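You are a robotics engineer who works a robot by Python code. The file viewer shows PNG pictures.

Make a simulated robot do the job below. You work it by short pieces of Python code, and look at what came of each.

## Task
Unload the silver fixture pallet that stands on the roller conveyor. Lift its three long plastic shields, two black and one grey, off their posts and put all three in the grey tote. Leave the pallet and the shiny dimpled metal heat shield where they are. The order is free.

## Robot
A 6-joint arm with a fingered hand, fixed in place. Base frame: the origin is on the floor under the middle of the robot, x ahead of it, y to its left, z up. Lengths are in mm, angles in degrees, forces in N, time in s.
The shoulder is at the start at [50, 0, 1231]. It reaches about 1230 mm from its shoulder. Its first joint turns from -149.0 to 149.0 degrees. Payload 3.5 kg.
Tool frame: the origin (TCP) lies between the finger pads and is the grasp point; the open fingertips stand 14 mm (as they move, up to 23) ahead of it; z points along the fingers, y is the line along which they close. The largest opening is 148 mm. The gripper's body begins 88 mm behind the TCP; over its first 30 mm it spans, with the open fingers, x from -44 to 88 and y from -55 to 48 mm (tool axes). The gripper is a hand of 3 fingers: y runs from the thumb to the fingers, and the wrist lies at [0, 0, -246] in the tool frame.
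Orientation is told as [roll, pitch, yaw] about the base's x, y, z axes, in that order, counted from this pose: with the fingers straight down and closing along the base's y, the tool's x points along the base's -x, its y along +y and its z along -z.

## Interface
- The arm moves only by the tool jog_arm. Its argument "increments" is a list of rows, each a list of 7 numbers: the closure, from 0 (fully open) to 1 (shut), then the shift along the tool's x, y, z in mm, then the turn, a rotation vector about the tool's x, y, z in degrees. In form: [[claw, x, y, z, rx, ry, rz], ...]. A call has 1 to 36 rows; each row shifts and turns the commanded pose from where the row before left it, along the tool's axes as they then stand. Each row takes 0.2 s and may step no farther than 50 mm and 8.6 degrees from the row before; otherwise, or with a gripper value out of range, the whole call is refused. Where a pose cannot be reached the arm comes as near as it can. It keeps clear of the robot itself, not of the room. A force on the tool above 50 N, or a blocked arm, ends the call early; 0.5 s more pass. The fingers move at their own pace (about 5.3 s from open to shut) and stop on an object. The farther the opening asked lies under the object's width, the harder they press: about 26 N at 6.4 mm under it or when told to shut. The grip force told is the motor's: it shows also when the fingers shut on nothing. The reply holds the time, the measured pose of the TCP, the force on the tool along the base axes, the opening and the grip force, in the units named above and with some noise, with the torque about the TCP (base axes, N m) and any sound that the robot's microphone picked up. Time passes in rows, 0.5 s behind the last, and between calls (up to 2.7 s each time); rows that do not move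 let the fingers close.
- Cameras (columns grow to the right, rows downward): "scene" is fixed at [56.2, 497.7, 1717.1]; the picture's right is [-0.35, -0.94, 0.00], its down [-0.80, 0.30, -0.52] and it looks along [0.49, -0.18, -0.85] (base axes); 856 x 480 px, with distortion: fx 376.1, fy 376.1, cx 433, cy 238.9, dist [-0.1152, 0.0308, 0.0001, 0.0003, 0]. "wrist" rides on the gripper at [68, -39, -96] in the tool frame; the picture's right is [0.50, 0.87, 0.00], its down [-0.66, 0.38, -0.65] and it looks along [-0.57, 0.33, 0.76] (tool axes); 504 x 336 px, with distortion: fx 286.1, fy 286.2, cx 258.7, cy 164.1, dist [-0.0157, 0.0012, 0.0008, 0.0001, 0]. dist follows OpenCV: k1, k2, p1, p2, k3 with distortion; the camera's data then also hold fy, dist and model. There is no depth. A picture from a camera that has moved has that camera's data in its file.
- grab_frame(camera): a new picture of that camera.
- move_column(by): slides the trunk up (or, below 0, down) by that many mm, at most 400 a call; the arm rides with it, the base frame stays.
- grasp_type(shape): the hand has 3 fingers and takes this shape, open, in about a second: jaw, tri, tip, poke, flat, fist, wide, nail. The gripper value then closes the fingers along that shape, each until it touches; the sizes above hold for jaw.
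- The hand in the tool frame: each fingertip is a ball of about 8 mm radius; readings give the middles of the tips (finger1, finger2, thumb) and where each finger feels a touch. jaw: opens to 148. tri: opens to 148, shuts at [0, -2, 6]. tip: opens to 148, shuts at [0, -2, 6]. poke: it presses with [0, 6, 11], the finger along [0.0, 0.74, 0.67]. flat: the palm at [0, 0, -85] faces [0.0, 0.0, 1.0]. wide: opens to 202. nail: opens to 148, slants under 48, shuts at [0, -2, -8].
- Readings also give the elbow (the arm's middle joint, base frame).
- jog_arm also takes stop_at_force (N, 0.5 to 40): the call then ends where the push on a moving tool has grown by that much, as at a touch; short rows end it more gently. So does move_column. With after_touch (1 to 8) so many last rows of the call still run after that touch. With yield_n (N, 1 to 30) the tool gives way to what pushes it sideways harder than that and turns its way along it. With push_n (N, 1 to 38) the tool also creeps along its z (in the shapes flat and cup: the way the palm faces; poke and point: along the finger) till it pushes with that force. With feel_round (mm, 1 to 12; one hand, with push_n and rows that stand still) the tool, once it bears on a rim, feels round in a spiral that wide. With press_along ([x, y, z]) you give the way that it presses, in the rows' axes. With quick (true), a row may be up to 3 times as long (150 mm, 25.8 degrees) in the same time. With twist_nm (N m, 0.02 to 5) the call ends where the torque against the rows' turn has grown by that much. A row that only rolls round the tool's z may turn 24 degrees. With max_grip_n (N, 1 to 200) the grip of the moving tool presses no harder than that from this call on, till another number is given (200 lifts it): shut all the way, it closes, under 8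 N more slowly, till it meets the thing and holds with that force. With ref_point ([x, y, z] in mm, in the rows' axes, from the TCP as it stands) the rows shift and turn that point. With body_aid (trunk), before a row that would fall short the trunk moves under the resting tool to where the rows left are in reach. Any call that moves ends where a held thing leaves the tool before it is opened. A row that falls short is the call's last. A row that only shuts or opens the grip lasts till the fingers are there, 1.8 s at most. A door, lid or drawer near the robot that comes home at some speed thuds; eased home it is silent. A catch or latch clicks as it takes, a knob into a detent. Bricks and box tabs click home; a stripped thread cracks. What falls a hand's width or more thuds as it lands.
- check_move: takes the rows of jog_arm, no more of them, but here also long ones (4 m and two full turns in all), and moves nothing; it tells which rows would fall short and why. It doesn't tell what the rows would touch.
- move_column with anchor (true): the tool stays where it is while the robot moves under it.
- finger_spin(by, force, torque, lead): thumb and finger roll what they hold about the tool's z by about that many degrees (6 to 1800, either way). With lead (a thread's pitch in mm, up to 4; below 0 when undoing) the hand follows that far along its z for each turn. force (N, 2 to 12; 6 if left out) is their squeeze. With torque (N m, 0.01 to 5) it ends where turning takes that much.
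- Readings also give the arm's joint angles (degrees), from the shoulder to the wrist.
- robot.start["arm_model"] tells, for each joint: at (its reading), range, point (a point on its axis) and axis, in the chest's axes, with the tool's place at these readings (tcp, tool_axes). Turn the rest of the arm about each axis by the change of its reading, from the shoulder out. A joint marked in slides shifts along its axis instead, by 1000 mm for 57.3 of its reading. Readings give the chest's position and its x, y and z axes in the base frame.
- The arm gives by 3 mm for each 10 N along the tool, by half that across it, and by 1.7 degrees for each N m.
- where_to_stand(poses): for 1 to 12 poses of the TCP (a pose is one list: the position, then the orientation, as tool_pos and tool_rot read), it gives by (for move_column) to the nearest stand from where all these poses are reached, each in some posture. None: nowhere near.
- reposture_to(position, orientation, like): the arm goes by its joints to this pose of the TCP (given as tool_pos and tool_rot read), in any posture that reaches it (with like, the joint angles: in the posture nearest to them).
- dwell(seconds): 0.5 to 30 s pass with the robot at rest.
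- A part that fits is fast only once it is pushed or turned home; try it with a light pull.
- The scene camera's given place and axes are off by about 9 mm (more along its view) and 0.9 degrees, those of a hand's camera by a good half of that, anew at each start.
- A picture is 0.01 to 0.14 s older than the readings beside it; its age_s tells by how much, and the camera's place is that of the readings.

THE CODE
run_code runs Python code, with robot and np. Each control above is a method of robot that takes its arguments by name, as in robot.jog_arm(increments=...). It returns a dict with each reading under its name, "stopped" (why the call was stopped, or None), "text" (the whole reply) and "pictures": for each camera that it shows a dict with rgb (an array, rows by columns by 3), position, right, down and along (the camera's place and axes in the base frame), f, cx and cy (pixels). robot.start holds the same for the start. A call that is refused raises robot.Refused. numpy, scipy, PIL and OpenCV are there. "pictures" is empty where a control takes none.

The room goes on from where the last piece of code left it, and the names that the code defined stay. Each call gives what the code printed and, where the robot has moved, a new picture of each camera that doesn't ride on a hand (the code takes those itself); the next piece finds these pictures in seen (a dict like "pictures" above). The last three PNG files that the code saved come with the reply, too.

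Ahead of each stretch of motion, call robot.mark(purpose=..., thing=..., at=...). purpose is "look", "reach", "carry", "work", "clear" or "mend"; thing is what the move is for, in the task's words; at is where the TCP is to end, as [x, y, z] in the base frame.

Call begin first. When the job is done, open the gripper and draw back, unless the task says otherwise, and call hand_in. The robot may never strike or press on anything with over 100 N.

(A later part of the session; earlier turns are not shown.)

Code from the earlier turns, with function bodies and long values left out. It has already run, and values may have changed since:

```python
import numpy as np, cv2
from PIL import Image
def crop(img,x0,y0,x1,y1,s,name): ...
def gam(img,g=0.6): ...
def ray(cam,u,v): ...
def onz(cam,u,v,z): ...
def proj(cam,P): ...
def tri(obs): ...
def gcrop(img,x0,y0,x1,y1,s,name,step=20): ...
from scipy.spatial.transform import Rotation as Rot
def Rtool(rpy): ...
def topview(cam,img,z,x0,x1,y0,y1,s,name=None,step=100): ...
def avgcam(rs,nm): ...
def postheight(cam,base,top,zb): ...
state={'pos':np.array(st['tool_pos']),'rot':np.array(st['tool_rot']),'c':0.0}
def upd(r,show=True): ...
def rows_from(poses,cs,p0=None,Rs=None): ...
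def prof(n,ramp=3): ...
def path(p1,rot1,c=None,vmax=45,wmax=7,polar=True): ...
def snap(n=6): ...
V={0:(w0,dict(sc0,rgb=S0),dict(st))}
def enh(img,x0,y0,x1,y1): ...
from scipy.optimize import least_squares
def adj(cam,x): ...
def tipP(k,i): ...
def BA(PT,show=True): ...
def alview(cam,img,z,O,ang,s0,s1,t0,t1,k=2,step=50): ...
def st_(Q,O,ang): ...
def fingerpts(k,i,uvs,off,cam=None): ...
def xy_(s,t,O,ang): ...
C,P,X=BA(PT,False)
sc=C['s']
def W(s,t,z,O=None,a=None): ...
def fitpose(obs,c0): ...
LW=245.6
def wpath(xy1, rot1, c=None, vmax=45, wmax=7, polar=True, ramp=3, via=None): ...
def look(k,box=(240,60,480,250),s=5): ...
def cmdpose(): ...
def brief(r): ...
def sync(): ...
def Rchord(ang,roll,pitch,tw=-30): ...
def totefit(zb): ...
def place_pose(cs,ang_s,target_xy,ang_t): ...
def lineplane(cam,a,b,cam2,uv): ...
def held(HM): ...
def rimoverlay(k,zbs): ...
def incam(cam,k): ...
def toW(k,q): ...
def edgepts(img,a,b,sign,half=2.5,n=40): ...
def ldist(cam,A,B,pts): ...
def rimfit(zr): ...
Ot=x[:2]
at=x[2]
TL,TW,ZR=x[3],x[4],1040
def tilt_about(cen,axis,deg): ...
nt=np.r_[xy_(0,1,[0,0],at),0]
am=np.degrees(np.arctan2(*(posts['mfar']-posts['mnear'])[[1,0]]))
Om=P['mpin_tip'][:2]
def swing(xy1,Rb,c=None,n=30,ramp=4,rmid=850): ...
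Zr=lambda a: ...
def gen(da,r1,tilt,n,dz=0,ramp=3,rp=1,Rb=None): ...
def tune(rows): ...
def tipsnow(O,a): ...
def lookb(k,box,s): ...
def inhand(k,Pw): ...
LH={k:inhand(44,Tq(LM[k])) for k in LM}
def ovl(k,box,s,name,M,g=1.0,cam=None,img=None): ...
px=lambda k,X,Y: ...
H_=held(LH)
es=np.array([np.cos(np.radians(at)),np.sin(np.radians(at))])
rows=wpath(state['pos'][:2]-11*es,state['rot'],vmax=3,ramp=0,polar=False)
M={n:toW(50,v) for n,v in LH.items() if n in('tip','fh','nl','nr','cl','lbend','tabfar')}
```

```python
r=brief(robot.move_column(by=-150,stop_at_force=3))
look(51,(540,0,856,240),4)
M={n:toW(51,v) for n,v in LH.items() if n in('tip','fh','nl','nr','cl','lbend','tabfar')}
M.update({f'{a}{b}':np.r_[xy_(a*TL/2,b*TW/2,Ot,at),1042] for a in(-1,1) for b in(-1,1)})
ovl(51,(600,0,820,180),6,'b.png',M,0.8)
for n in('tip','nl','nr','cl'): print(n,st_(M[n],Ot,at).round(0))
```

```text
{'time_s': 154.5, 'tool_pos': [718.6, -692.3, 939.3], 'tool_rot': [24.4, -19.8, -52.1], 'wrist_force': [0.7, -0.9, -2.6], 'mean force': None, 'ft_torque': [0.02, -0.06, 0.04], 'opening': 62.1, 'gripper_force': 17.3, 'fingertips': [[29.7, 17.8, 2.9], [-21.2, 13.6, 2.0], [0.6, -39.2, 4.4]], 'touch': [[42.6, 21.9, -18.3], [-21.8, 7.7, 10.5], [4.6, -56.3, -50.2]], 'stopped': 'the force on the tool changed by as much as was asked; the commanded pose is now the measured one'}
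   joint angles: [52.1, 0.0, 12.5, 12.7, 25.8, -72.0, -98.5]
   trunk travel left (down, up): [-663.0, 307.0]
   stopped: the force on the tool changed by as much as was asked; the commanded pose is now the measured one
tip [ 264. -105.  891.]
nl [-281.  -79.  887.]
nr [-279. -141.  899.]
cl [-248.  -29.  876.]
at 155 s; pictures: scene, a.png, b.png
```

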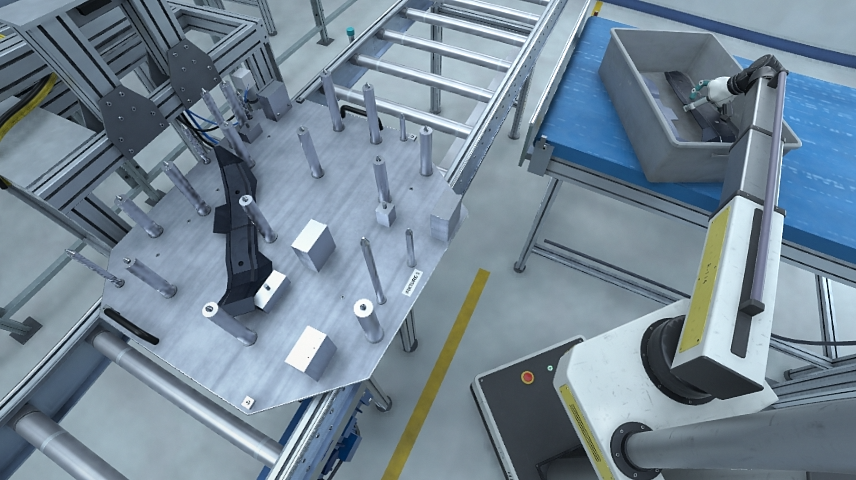

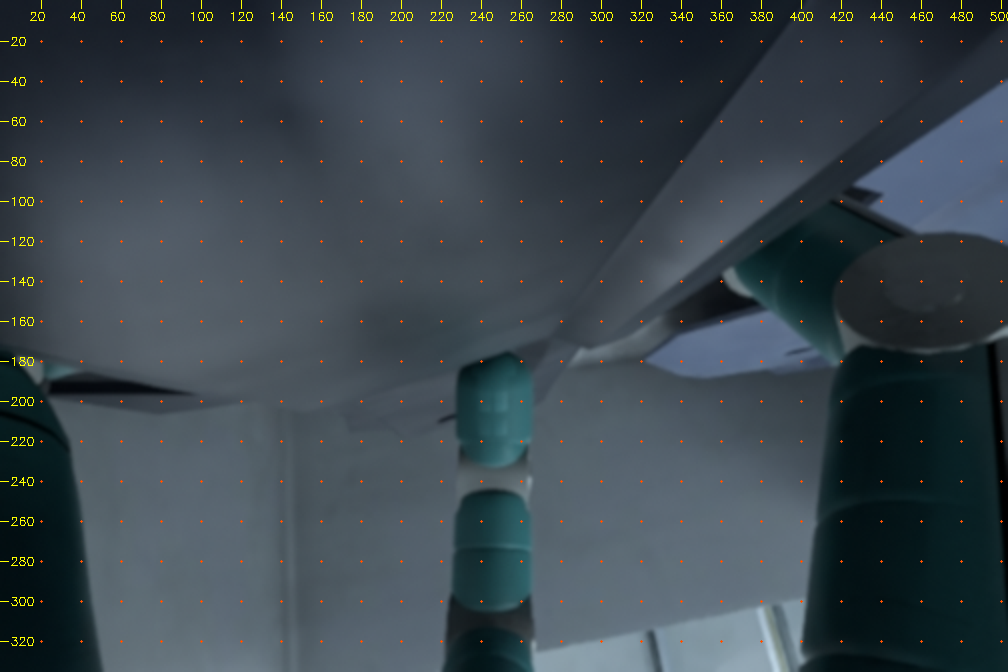

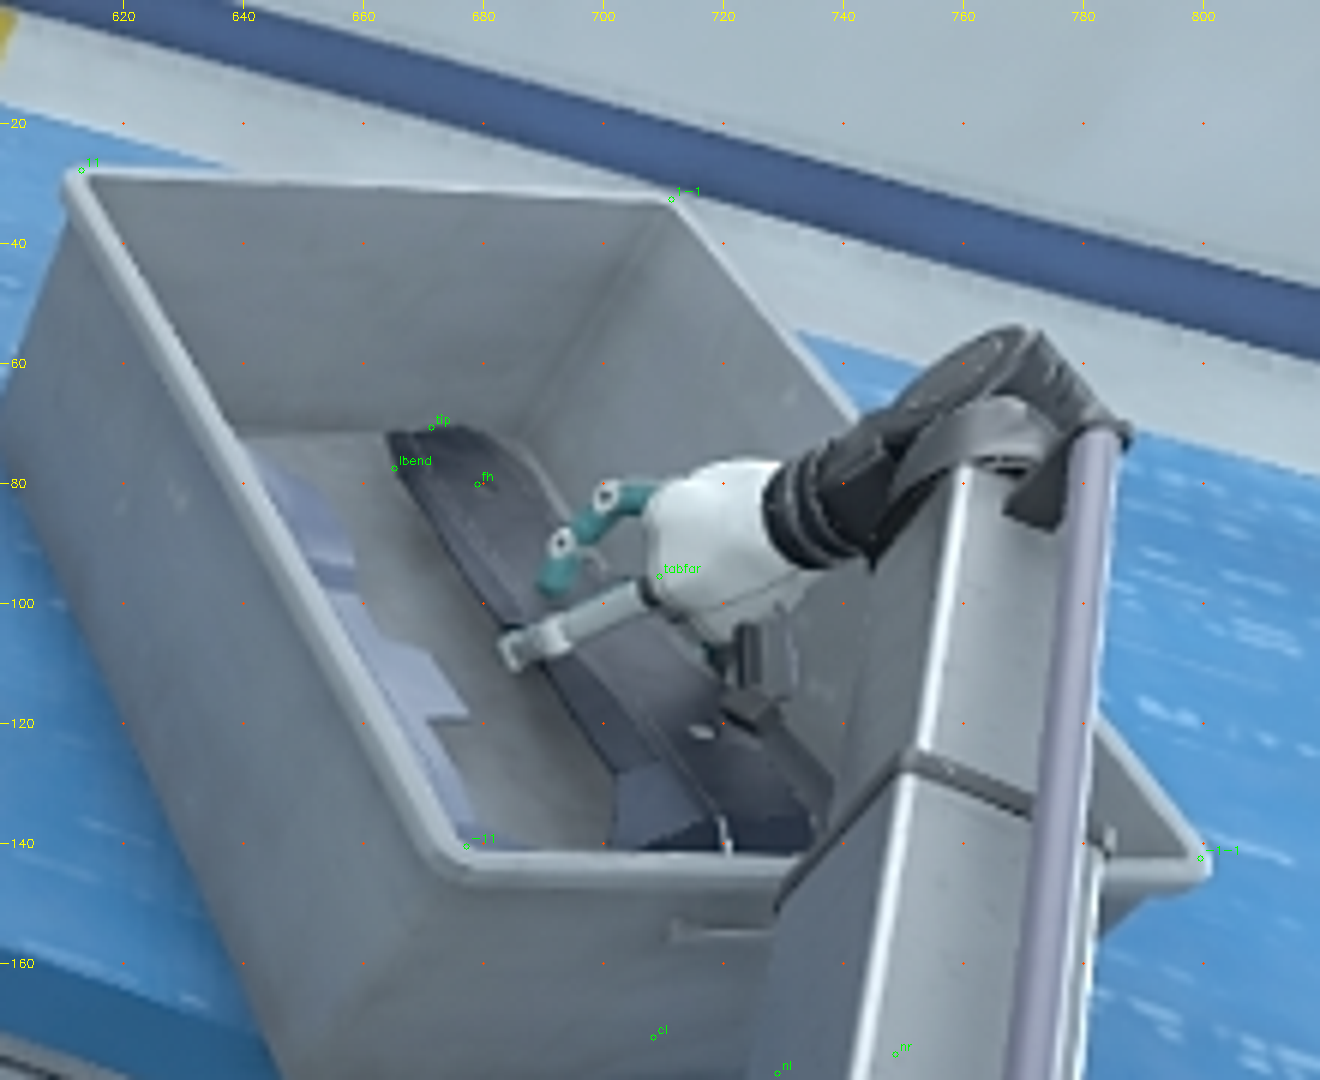

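```python
p=np.array(state['r']['tool_pos'])
robot.mark(purpose='clear',thing='wide black plastic shield',at=[float(p[0]),float(p[1]),float(p[2]+280)])
state['c']=0.34
r=brief(robot.jog_arm(increments=[[0.34,0,0,0,0,0,0]]))
print(tipsnow(Ot,at))
look(52,(600,0,820,180),6)
```

```text
{'time_s': 157.3, 'tool_pos': [718.7, -690.4, 937.5], 'tool_rot': [24.6, -20.0, -52.1], 'wrist_force': [-0.5, -0.3, 0.5], 'mean force': [-0.1, -0.07, -0.62], 'ft_torque': [-0.01, 0.01, 0.04], 'opening': 133.6, 'gripper_force': 0.0, 'fingertips': [[65.5, 37.3, 5.7], [-64.9, 38.8, 6.4], [0.3, -74.7, 5.8]], 'touch': [[66.9, 44.7, 12.3], None, None], 'stopped': None}
   joint angles: [52.1, 0.0, 12.5, 12.7, 25.9, -71.8, -98.5]
   trunk travel left (down, up): [-663.0, 307.0]
[[-26.6, 18.3, 924.8], [75.8, -49.0, 969.4], [-19.7, -109.3, 903.2]]
at 157 s; pictures: scene, a.png, b.png
```

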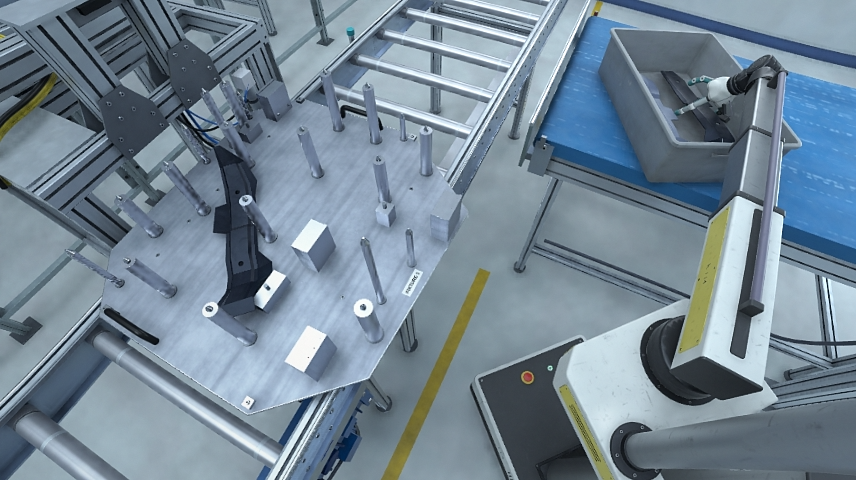

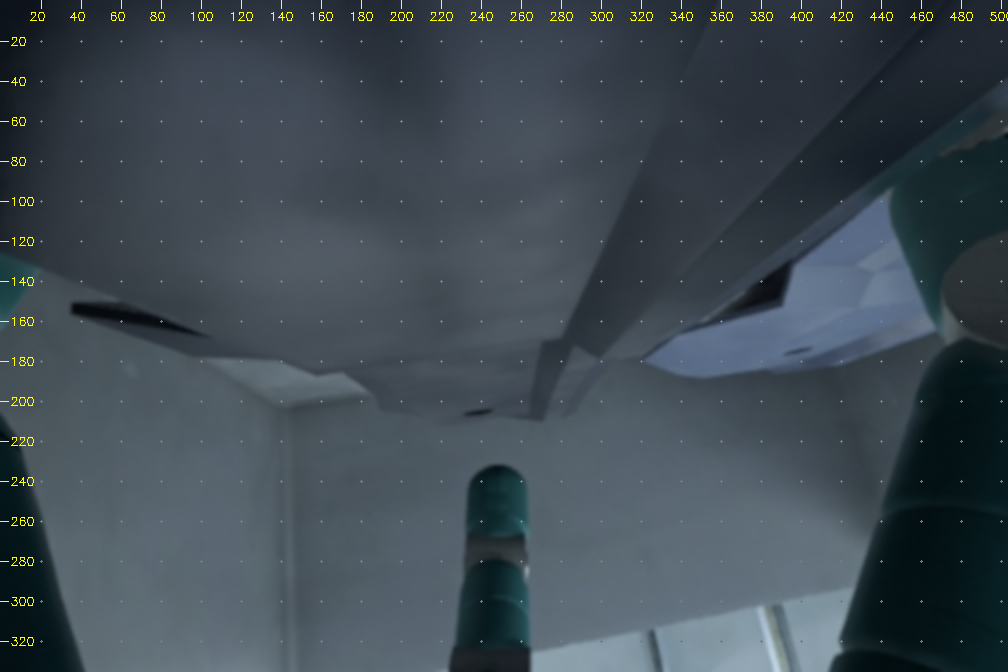

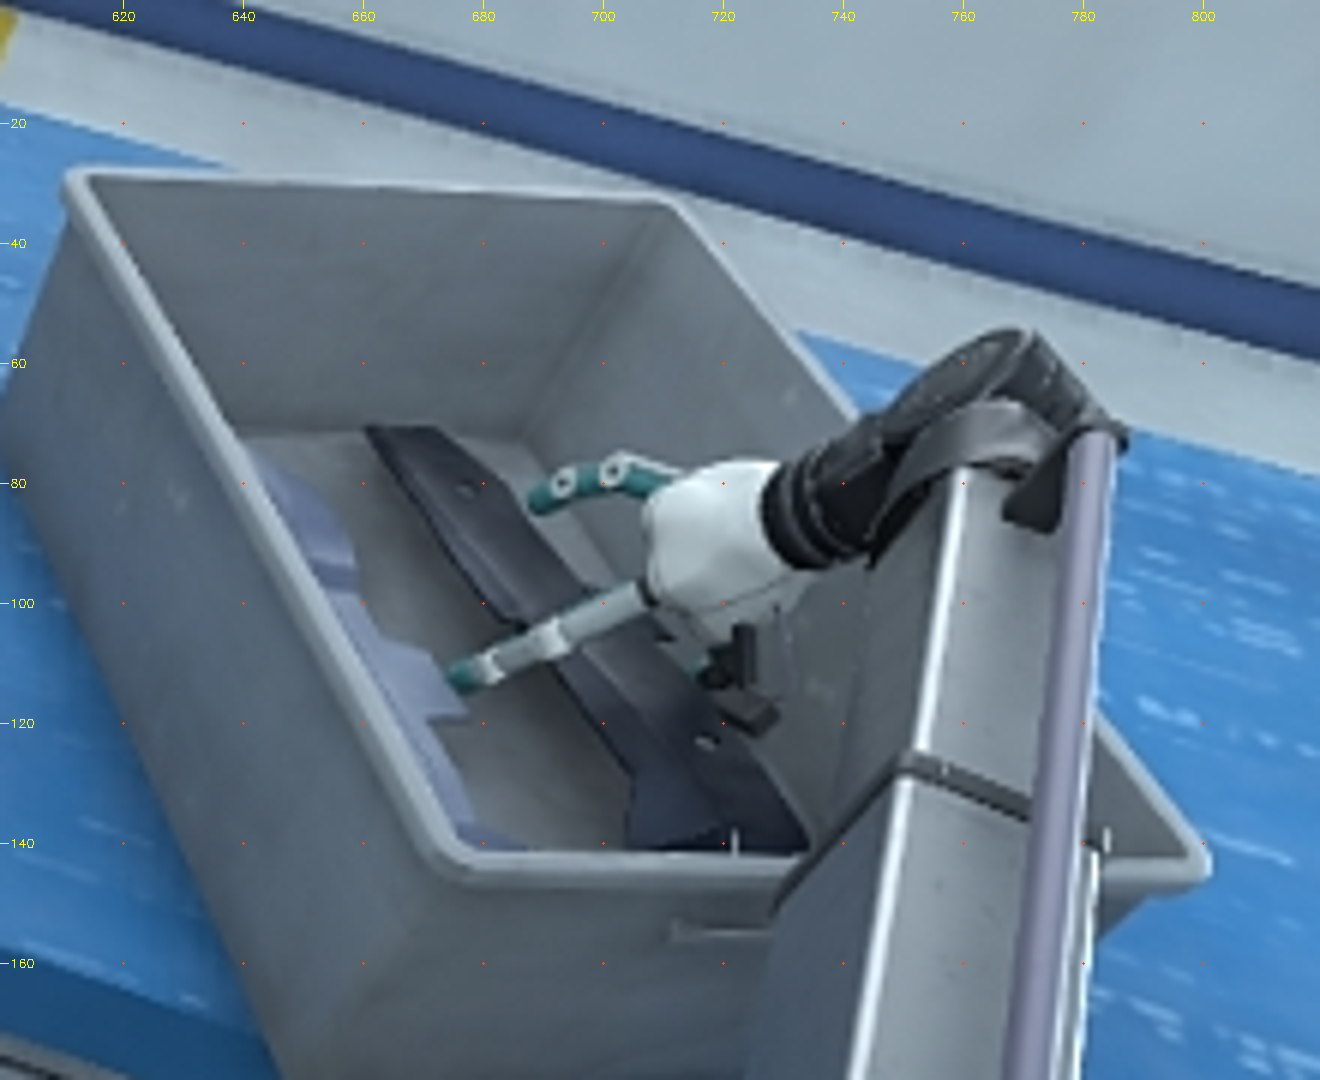

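```python
print('thumb contact before',st_(toW(51,np.array([4.6,-56.3,-50.2])),Ot,at), 'f1',st_(toW(51,np.array([42.6,21.9,-18.3])),Ot,at))
for n in ('hole','fh','trn','tabnear','tabfar','wing','lstep'): print(n,st_(toW(51,LH[n]),Ot,at).round(0))
M={n:toW(51,v) for n,v in LH.items()}
ovl(51,(0,0,504,336),2,'a.png',M,0.7,C[51],V[51][0]['rgb'])
ovl(51,(660,60,760,150),10,'b.png',M,0.6)
M['th']=toW(52,np.array(V[52][2]['fingertips'][2]))
ovl(52,(660,60,760,150),10,'c.png',M,0.6)
```

```text
thumb contact before [ -42.76 -103.02  958.87] f1 [-26.01 -12.47 949.06]
hole [-108.  -64.  959.]
fh [147. -64. 931.]
trn [  -1. -102.  951.]
tabnear [  16. -141.  939.]
tabfar [  55. -138.  937.]
wing [ -86. -137.  945.]
lstep [ -3. -17. 949.]
at 157 s; pictures: a.png, b.png, c.png
```

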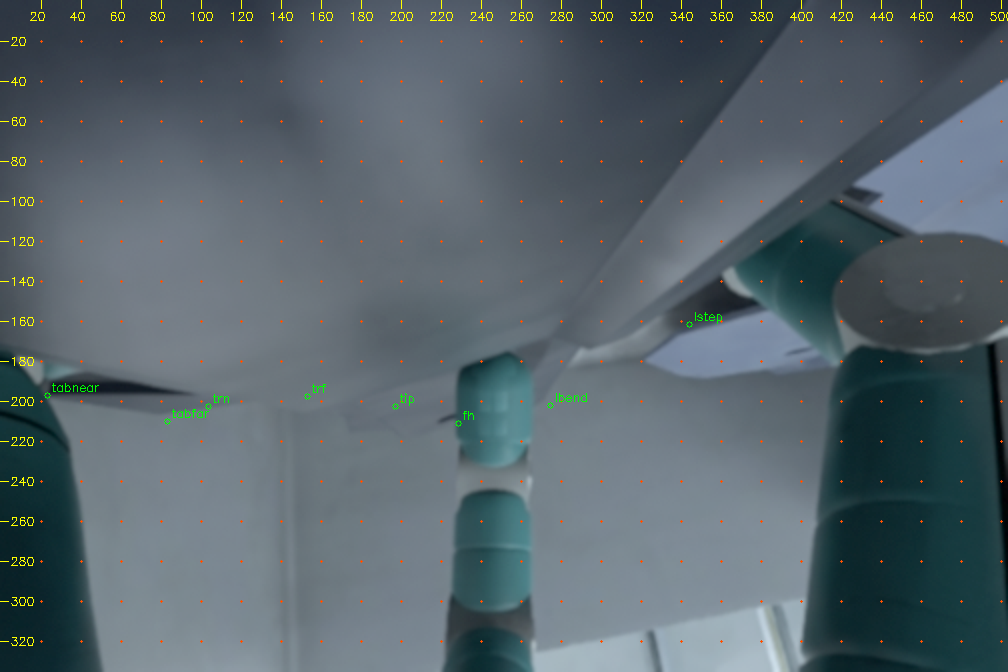

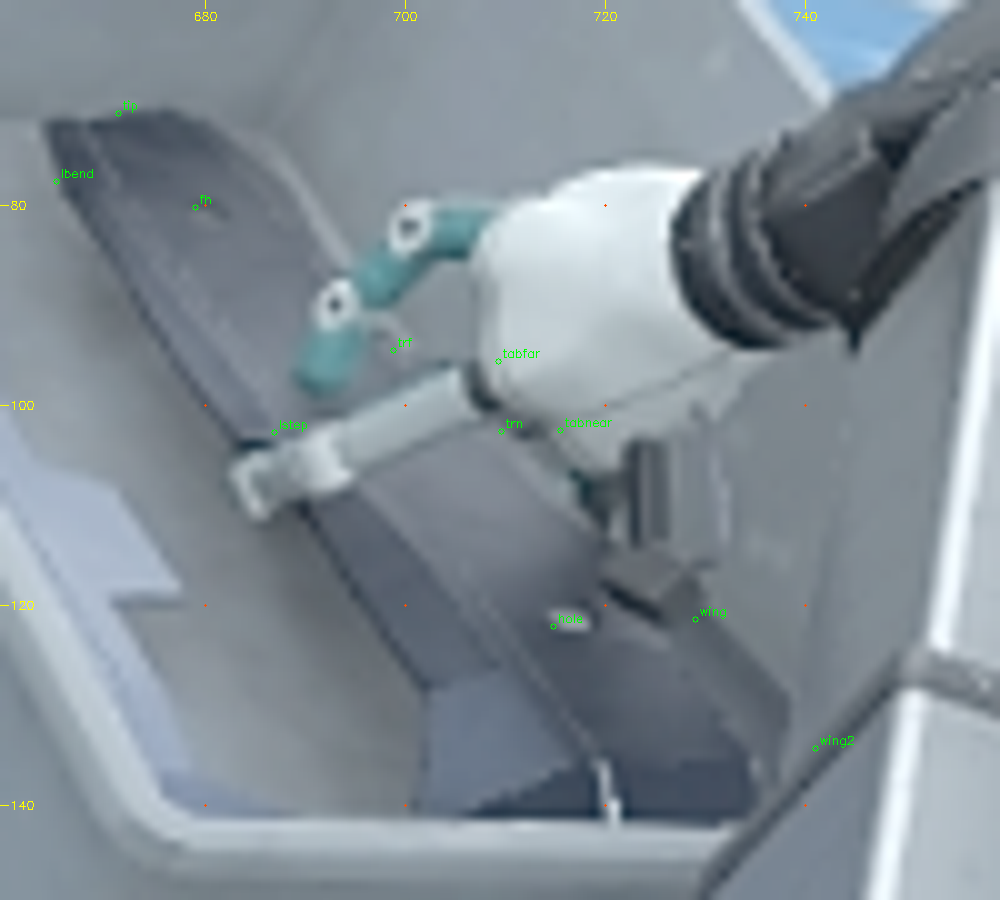

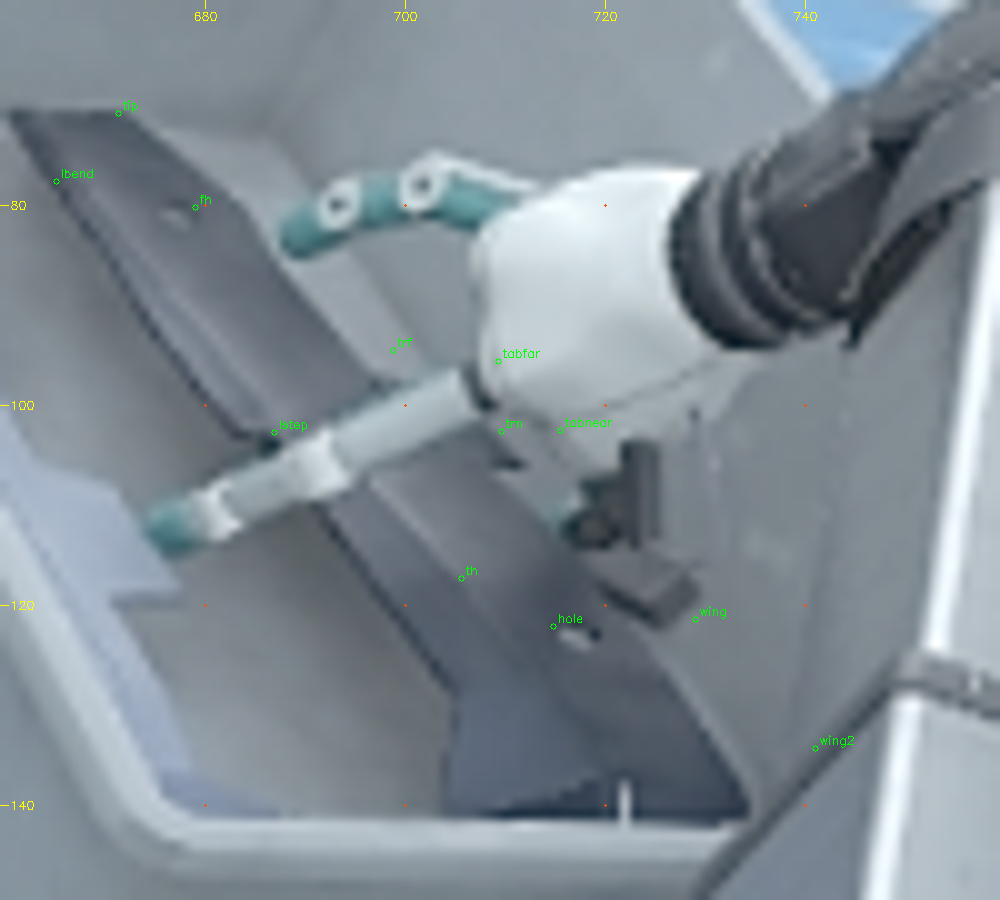

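```python
sync()
rows=wpath(state['pos'][:2]-11*np.array(nt)[:2],state['rot'],vmax=6,ramp=0,polar=False)
r=brief(robot.jog_arm(increments=rows)); print(tipsnow(Ot,at))
r=brief(robot.move_column(by=285))
look(53,(600,0,820,180),6)
```

```text
{'time_s': 158.1, 'tool_pos': [715.5, -702.2, 937.4], 'tool_rot': [24.6, -20.0, -52.1], 'wrist_force': [0.5, 0.1, -0.7], 'mean force': None, 'ft_torque': [-0.03, 0.0, 0.0], 'opening': 133.6, 'gripper_force': 0.0, 'fingertips': [[65.5, 37.3, 5.7], [-64.9, 38.8, 6.4], [0.3, -74.7, 5.8]], 'touch': None, 'stopped': None}
   joint angles: [52.6, 0.0, 12.7, 12.9, 26.1, -72.1, -99.0]
   trunk travel left (down, up): [-663.0, 307.0]
[[-26.0, 6.1, 924.7], [76.4, -61.2, 969.3], [-19.0, -121.5, 903.1]]
{'time_s': 161.6, 'tool_pos': [713.9, -702.1, 1222.6], 'tool_rot': [24.8, -20.1, -52.3], 'wrist_force': [-0.4, 0.0, -0.6], 'mean force': None, 'ft_torque': [-0.01, 0.01, 0.01], 'opening': 133.6, 'gripper_force': 0.0, 'fingertips': [[65.5, 37.3, 5.7], [-64.9, 38.8, 6.4], [0.3, -74.7, 5.8]], 'touch': None, 'stopped': None}
   joint angles: [52.7, 0.0, 12.7, 12.8, 26.3, -72.1, -99.1]
   trunk travel left (down, up): [-948.0, 22.0]
at 162 s; pictures: scene, a.png, b.png
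```

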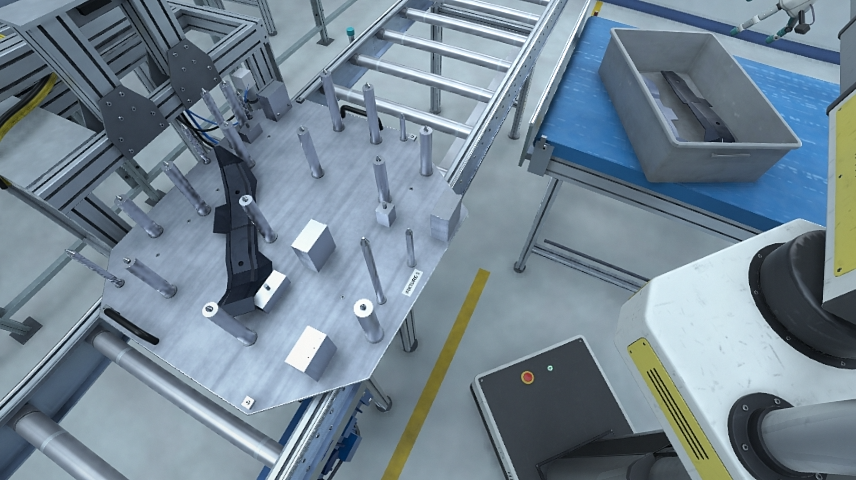

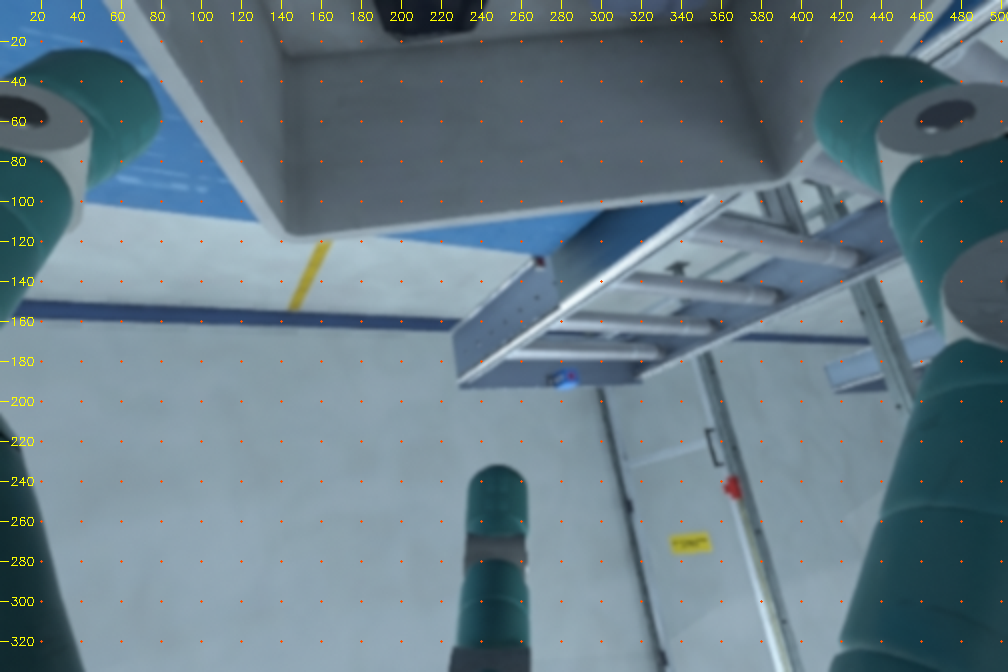

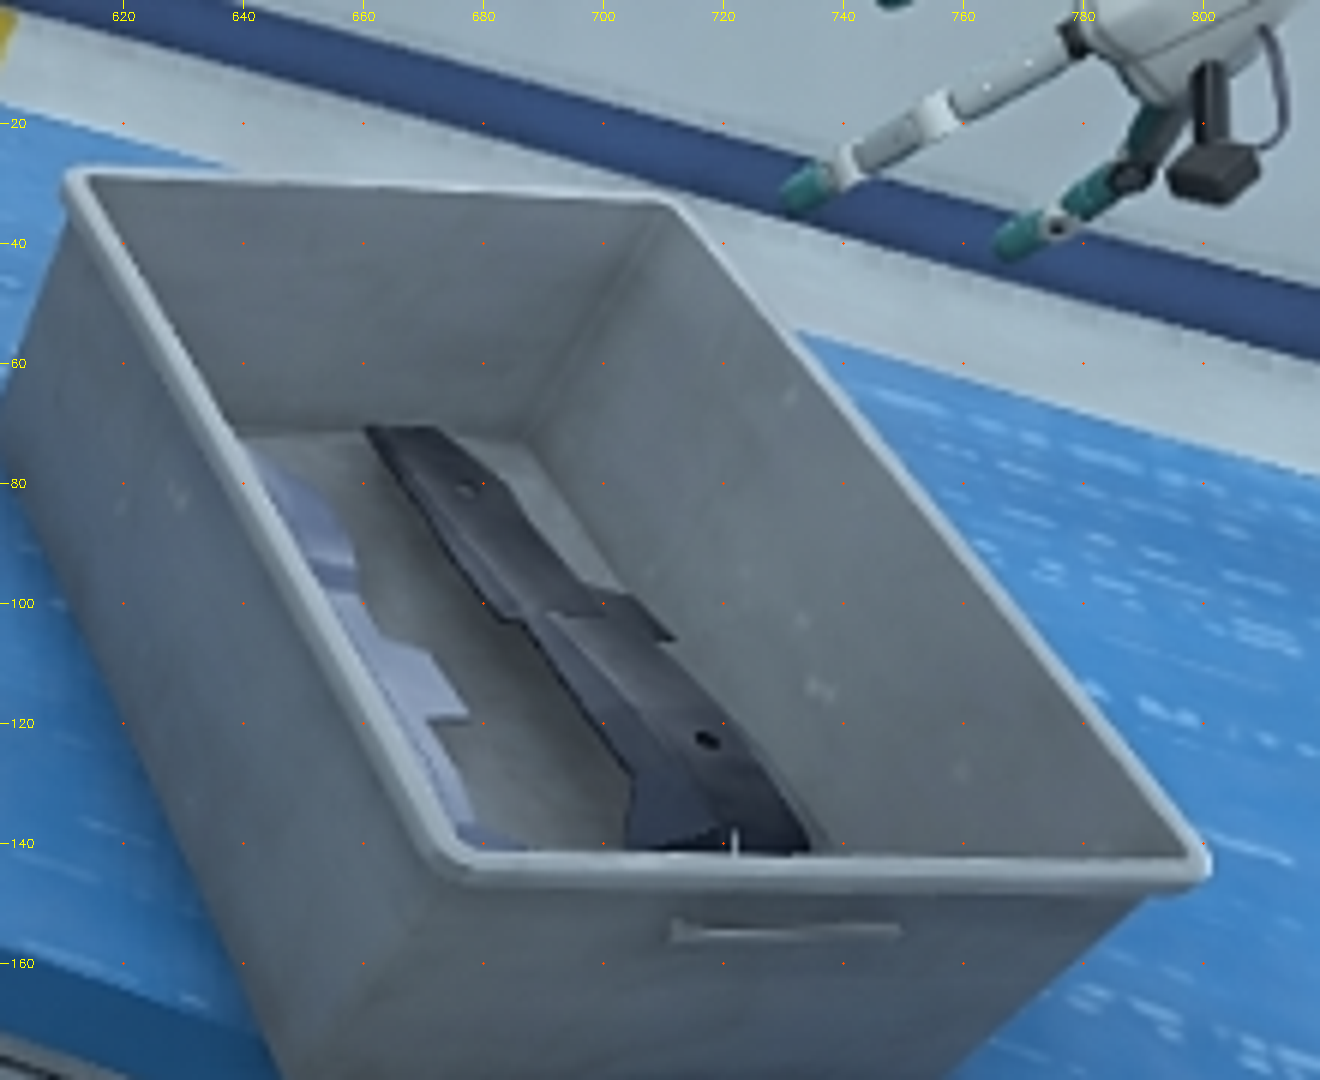

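```python
S54=avgcam([robot.grab_frame(camera='scene') for i in range(16)],'scene')['rgb']
ovl(53,(180,130,320,330),6,'a.png',{},0.55,sc,S54)
im=(255*(S54/255.)**0.6).astype(np.uint8)
topview(sc,im,905,350,1150,500,1100,0.7,'b.png',50)
for n in ['m_rtab','m_rtabroot','m_rtabfar','m_bendR','m_bendL','m_lnear','m_lfar','m_lwide','mtabL','mtabLroot','mcornerR','mcornerL','mendR']: print(n,st_(np.array(P[n]),Om,am).round(1))
print([k for k in P if k.startswith('m')])
```

```text
m_rtab [ 110.9  -68.6 1071.4]
m_rtabroot [  99.3  -36.2 1075.8]
m_rtabfar [ 190.7  -59.  1078.5]
m_bendR [ 315.7  -38.1 1081.3]
m_bendL [ 312.7   11.1 1085.2]
m_lnear [ 104.3   42.  1077. ]
m_lfar [ 118.    42.6 1082.3]
m_lwide [ 255.4   57.2 1083.7]
mtabL [ -54.2   75.3 1041.8]
mtabLroot [ -66.9   41.9 1046.2]
mcornerR [-118.2  -49.9  998.1]
mcornerL [-114.9   36.6  997.5]
mendR [-151.7  -48.5  997.4]
['mpin_tip', 'mlabel', 'mcornerR', 'mcornerL', 'mendR', 'mblock', 'mnearbase', 'mtabL', 'mtabLroot', 'm_fpin', 'm_rtab', 'm_rtabroot', 'm_rtabfar', 'm_bendR', 'm_bendL', 'm_lnear', 'm_lfar', 'm_lwide']
at 162 s; pictures: a.png, b.png
```

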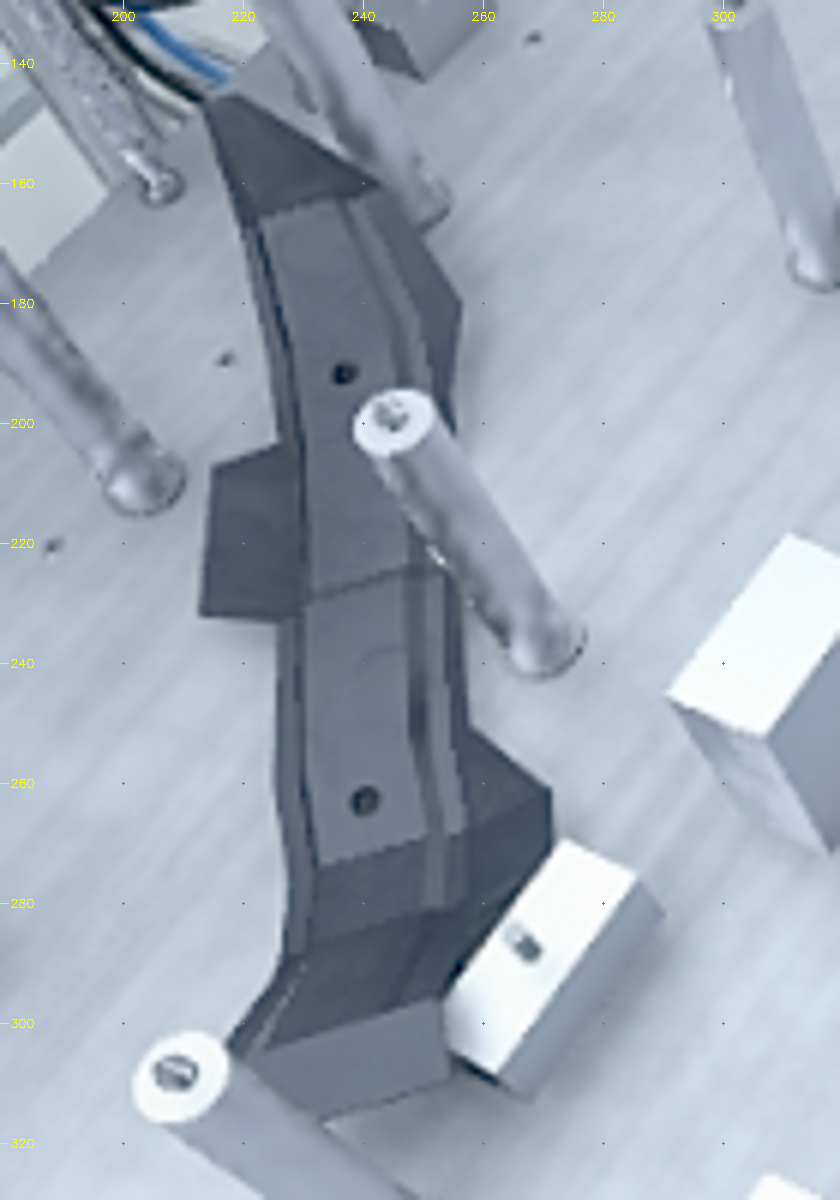

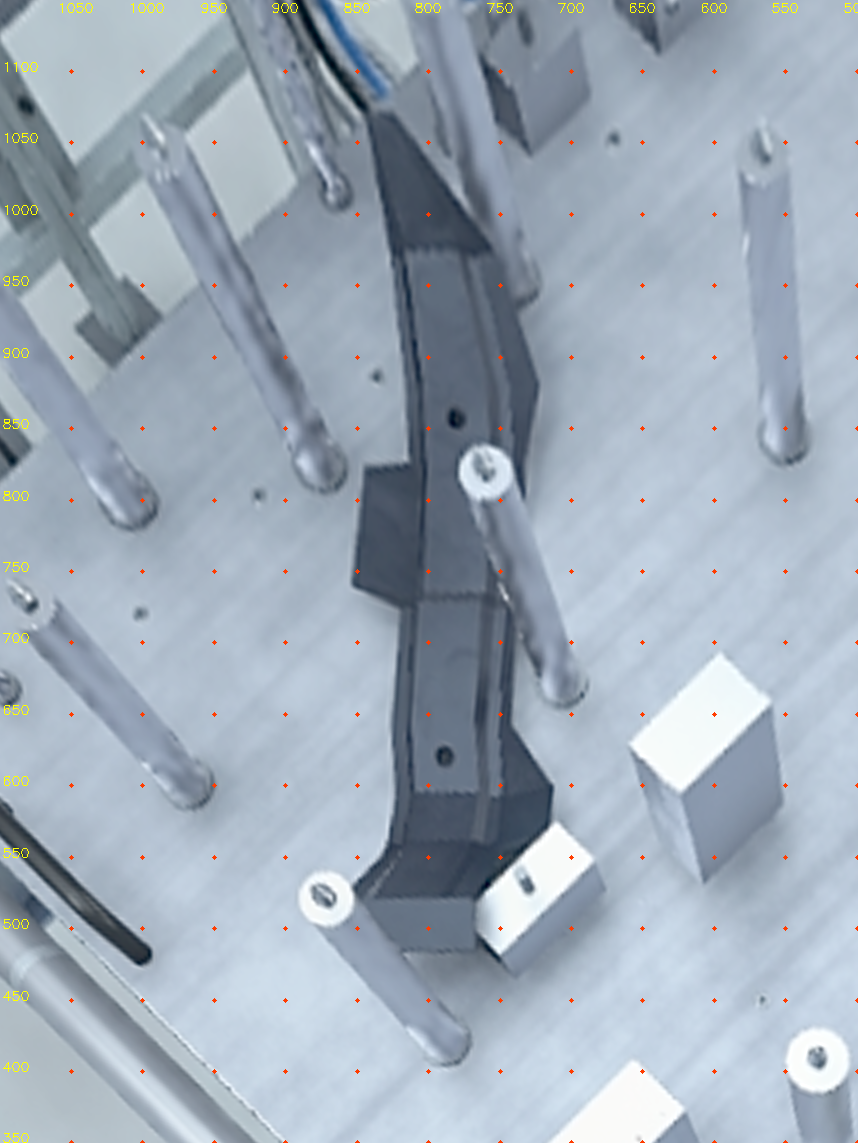

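```python
pa=lambda X,Y:np.array([180+X/6-.5,130+Y/6-.5])
MM={'nh':(0,0,1059),'fh':(225,0,1085),'rtab':(110.9,-68.6,1071.4),'rroot':(99.3,-36.2,1075.8),'rfar':(190.7,-59,1078.5),'bendR':(315.7,-38.1,1081.3),'lwide':(255.4,57.2,1083.7),'tabL':(-54.2,75.3,1041.8),'tabLroot':(-66.9,41.9,1046.2),'cornerL':(-114.9,36.6,997.5),'cornerR':(-118.2,-49.9,998.1),'endR':(-151.7,-48.5,997.4),'endL':(-150,36.6,997.5),'lnear':(104.3,42,1077),'lfar':(118,42.6,1082.3),'eL24':(24,43.5,1064),'eR24':(24,-36.5,1064),'bendL':(312.7,11.1,1085.2),'tip':(368,-30,1040)}
# flipped start pose
flip=lambda m:np.array([617+m[0],787-m[1],903-(m[2]-1075)])
obs={'nh':(365,801),'fh':(344,373),'rtab':(200,615),'rroot':(279,621),'rfar':(213,467),'bendR':(240,224),'lwide':(462,301),'cornerL':(443,997),'endL':(452,1080)}
c0=flip((100,0,1075))
def fitN(extra=None):
    def T(x,m): return Rot.from_rotvec(np.radians(x[3:6])).as_matrix()@(flip(m)-c0)+c0+x[:3]
    def f(x):
        r=[proj(sc,T(x,MM[n]))[0]-pa(*uv) for n,uv in obs.items()]
        if extra: r.append(extra(lambda m:T(x,m)))
        return np.concatenate(r)
    s=least_squares(f,np.zeros(6),loss='soft_l1'); print(s.x.round(1),s.fun.round(1)); return lambda m:T(s.x,m)
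TN=fitN()
for n,m in MM.items(): print(n,TN(m).round(0))
TN=fitN(lambda T:np.array([(min(T(MM[n])[2] for n in MM)-903)/1.0]))
for n,m in MM.items(): print(n,TN(m).round(0))
ovl(53,(180,130,320,330),6,'a.png',{n:TN(m) for n,m in MM.items()},0.55,sc,S54)
print({k:(V[k][2]['time_s'],V[k][2]['tool_pos']) for k in V})
```

```text
[ 16.6   1.8 -11.9   3.4  -9.6  -2.6] [ 0.6 -0.6 -0.2  0.7 -0.4 -0.5 -0.3  0.4  0.2 -1.2  0.9  1.2 -0.7 -0.6
 -0.2 -0.1  0.3  0.8]
nh [632. 793. 890.]
fh [858. 783. 902.]
rtab [746. 856. 901.]
rroot [734. 825. 893.]
rfar [826. 843. 906.]
bendR [949. 817. 923.]
lwide [886. 725. 905.]
tabL [573. 720. 894.]
tabLroot [563. 754. 889.]
cornerL [507. 759. 930.]
cornerR [508. 845. 934.]
endR [475. 845. 929.]
endL [473. 760. 924.]
lnear [736. 747. 887.]
lfar [751. 746. 884.]
eL24 [655. 749. 887.]
eR24 [658. 828. 892.]
bendL [944. 768. 915.]
tip [993. 804. 972.]
[ 1.6 -5.4  6.8  2.7 -8.1 -2.1] [ 0.7 -0.6 -0.1  0.5 -0.7 -0.2 -0.4  0.5  0.  -1.   0.9  1.3 -0.3 -1.2
 -0.2 -0.3  0.3  0.9 -0. ]
nh [617. 785. 912.]
fh [844. 777. 917.]
rtab [731. 850. 918.]
rroot [719. 818. 911.]
rfar [811. 837. 922.]
bendR [934. 811. 935.]
lwide [872. 719. 920.]
tabL [559. 711. 917.]
tabLroot [548. 745. 913.]
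cornerL [494. 750. 955.]
cornerR [494. 837. 958.]
endR [460. 837. 954.]
endL [459. 752. 950.]
lnear [722. 740. 906.]
lfar [736. 739. 903.]
eL24 [640. 741. 908.]
eR24 [643. 821. 912.]
bendL [930. 763. 929.]
tip [980. 799. 983.]
{0: (0.0, [884.1, -8.4, 984.8]), 1: (3.1, [883.8, -8.5, 1150.3]), 2: (6.3, [775.4, 414.7, 1149.2]), 3: (7.5, [668.8, 421.1, 1149.4]), 4: (9.2, [668.6, 419.7, 1044.8]), 5: (11.3, [664.9, 422.8, 1045.1]), 6: (12.2, [662.7, 425.1, 1045.3]), 7: (14.8, [666.0, 421.6, 1076.0]), 8: (14.8, [666.0, 421.6, 1076.0]), 9: (24.9, [666.2, 422.4, 1075.8]), 10: (28.3, [666.6, 427.1, 1051.4]), 11: (30.4, [669.3, 423.6, 1050.6]), 12: (31.4, [669.3, 423.9, 1050.8]), 13: (32.2, [669.5, 423.8, 1050.9]), 14: (33.6, [669.2, 422.4, 1061.0]), 15: (35.9, [667.3, 429.0, 1054.6]), 16: (36.8, [666.6, 432.4, 1063.8]), 17: (38.1, [666.4, 430.1, 1073.3]), 18: (41.8, [668.9, 431.4, 1090.3]), 19: (44.3, [793.7, 495.1, 1119.1]), 20: (48.5, [794.3, 494.9, 1057.1]), 21: (50.8, [792.7, 495.4, 1062.9]), 22: (53.4, [794.8, 494.2, 1087.8]), 23: (55.3, [794.8, 494.8, 1198.7]), 24: (62.7, [884.0, -556.5, 1198.4]), 25: (65.5, [829.7, -586.4, 1119.5]), 26: (68.2, [828.8, -586.2, 1096.4]), 27: (73.2, [814.8, -574.1, 1040.5]), 28: (77.7, [814.4, -572.1, 927.8]), 29: (80.5, [812.9, -574.0, 925.7]), 30: (84.0, [813.2, -572.5, 1206.7]), 31: (91.1, [845.3, 592.6, 1173.9]), 32: (93.4, [721.6, 783.8, 1172.4]), 33: (98.8, [718.7, 788.2, 1058.9]), 34: (100.9, [719.5, 789.3, 1059.9]), 35: (103.3, [718.8, 788.4, 1083.3]), 36: (105.3, [718.2, 788.6, 1200.3]), 37: (108.1, [505.7, 880.1, 1211.4]), 38: (109.7, [505.8, 879.4, 1119.1]), 39: (114.5, [505.2, 880.8, 1063.0]), 40: (118.4, [504.0, 882.3, 1078.9]), 41: (119.0, [503.8, 882.0, 1079.1]), 42: (121.1, [504.7, 884.5, 1096.9]), 43: (124.0, [506.3, 883.1, 1114.5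]), 44: (125.8, [504.9, 882.2, 1224.6]), 45: (125.8, [504.9, 882.2, 1224.6]), 46: (132.4, [1025.2, 150.4, 1224.1]), 47: (139.0, [728.3, -694.3, 1225.0]), 48: (140.8, [727.7, -694.8, 1113.9]), 49: (143.6, [729.5, -695.2, 1086.4]), 50: (144.9, [717.6, -691.9, 1086.7]), 51: (154.5, [718.6, -692.3, 939.3]), 52: (157.3, [718.7, -690.4, 937.5]), 53: (161.6, [713.9, -702.1, 1222.6])}
at 162 s; pictures: a.png
```

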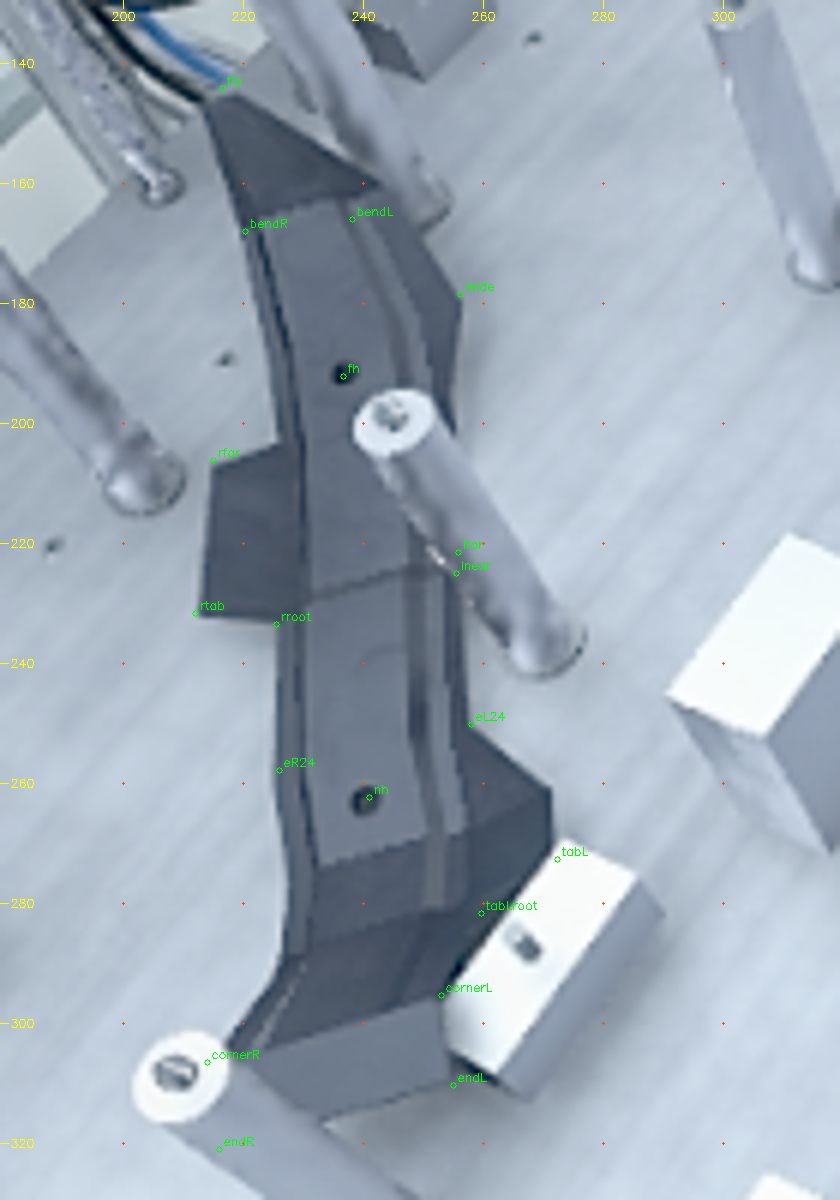

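```python
print(robot.start['arm_model'])
for k in (20,33,36,39,45,51,0): print(k,V[k][2]['joint angles'],V[k][2]['trunk travel left (down, up)'],V[k][2]['tool_rot'])
Image.fromarray(np.vstack([V[33][1]['rgb'],V[20][1]['rgb']])).resize((1284,1440),Image.BICUBIC).save('a.png')
Image.fromarray(np.vstack([V[39][1]['rgb'],V[0][1]['rgb']])).resize((1284,1440),Image.BICUBIC).save('b.png')
print({k:np.round(v) for k,v in P.items()})
```

```text
{'at': [0.54, 0.0, 10.05, 12.51, 0.0, -90.0, -90.54], 'range': [[-147.0, 147.0], [0.0, 0.0], [0.0, 16.0], [0.0, 16.0], [-164.0, 164.0], [-115.0, 115.0], [-172.0, 172.0]], 'point': [[50.0, -0.1, -109.9], [50.0, -0.1, 0.1], [545.3, -4.7, 0.1], [783.6, -6.9, 0.1], [783.6, -6.9, 0.1], [883.6, -7.9, 0.1], [883.6, -7.9, -64.9]], 'axis': [[0.0, 0.0, -1.0], [0.0, 0.0, 0.0], [1.0, -0.0093, 0.0], [1.0, -0.0093, 0.0], [1.0, -0.0093, 0.0], [-0.0093, -1.0, 0.0], [0.0, 0.0, -1.0]], 'slides': [False, False, True, True, False, False, False], 'tcp': [883.6, -7.9, -245.6], 'tool_axes': [[-1.0, 0.0, 0.0], [0.0, 1.0, 0.0], [0.0, 0.0, -1.0]]}
20 [-29.7, 0.0, 9.1, 11.0, 16.0, -66.1, -76.2] [-789.0, 181.0] [22.2, -18.2, 9.0]
33 [-49.3, 0.0, 15.5, 15.8, 1.6, -78.9, -88.2] [-816.0, 154.0] [2.1, -11.0, 47.1]
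36 [-49.3, 0.0, 15.4, 15.7, 1.8, -78.4, -88.2] [-956.0, 14.0] [2.3, -11.5, 47.1]
39 [-61.8, 0.0, 13.1, 13.4, 3.6, -68.7, -41.7] [-807.0, 163.0] [18.5, -11.3, 11.2]
45 [-62.5, 0.0, 12.1, 12.4, 0.7, -59.4, -41.6] [-951.0, 19.0] [24.3, -19.1, 9.8]
51 [52.1, 0.0, 12.5, 12.7, 25.8, -72.0, -98.5] [-663.0, 307.0] [24.4, -19.8, -52.1]
0 [0.5, 0.0, 10.0, 12.5, 0.0, -90.0, -90.5] [-746.0, 224.0] [0.0, 0.0, -0.1]
{'gpin_tip': array([ 847.,  550., 1080.]), 'gpin_base': array([ 848.,  551., 1067.]), 'gnear_tip': array([ 691.,  396., 1071.]), 'tab_root': array([ 794.,  430., 1052.]), 'tab_far': array([ 804.,  406., 1052.]), 'lstep_in': array([ 730.,  496., 1066.]), 'lstep_out': array([ 707.,  504., 1062.]), 'band_l_near': array([ 774.,  507., 1061.]), 'band_l_far': array([ 782.,  517., 1066.]), 'band_r_near': array([ 805.,  477., 1059.]), 'band_r_far': array([ 813.,  485., 1066.]), 'band_edge': array([ 824.,  462., 1052.]), 'hole1': array([811., 923., 899.]), 'hole2': array([ 727., 1005.,  899.]), 'mpin_tip': array([ 676.,  711., 1073.]), 'mlabel': array([590., 609., 998.]), 'mcornerR': array([633., 590., 998.]), 'mcornerL': array([572., 651., 998.]), 'mendR': array([609., 566., 997.]), 'mblock': array([591., 551., 999.]), 'screw1': array([1172.,  592.,  914.]), 'screw2': array([1128.,  627.,  920.]), 'sq': array([886., 253., 913.]), 'shortpin': array([ 896.,  277., 1000.]), 'foot': array([1387.,  567.,   12.]), 'foot2': array([1286.,  656.,   19.]), 'mnearbase': array([678., 712., 900.]), 'tab_near': array([ 765.,  364., 1050.]), 'tab_nearroot': array([ 736.,  381., 1054.]), 'mtabL': array([ 584.,  722., 1042.]), 'mtabLroot': array([ 600.,  690., 1046.]), 'm_fpin': array([ 828.,  877., 1101.]), 'm_rtab': array([ 802.,  746., 1071.]), 'm_rtabroot': array([ 770.,  759., 1076.]), 'm_rtabfar':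 array([ 849.,  811., 1078.]), 'm_bendR': array([ 918.,  918., 1081.]), 'm_bendL': array([ 879.,  949., 1085.]), 'm_lnear': array([ 716.,  816., 1077.]), 'm_lfar': array([ 725.,  826., 1082.]), 'm_lwide': array([ 807.,  938., 1084.]), 'l_fpin': array([ 607.,  972., 1070.]), 'l_tipR': array([ 715., 1030., 1012.]), 'l_bendR': array([ 694.,  999., 1035.]), 'l_tabfar': array([ 591.,  856., 1046.]), 'l_tabnear': array([ 565.,  826., 1046.]), 'l_wing': array([ 489.,  758., 1049.]), 'l_wing2': array([ 476.,  707., 1029.]), 'l_tab3': array([ 566.,  826., 1043.]), 'l_tabrootfar': array([ 575.,  887., 1048.]), 'l_tabrootnear': array([ 528.,  840., 1065.]), 'l_lstep': array([ 468.,  899., 1079.]), 'l_lbend': array([ 592., 1018., 1059.])}
at 162 s; pictures: a.png, b.png
```

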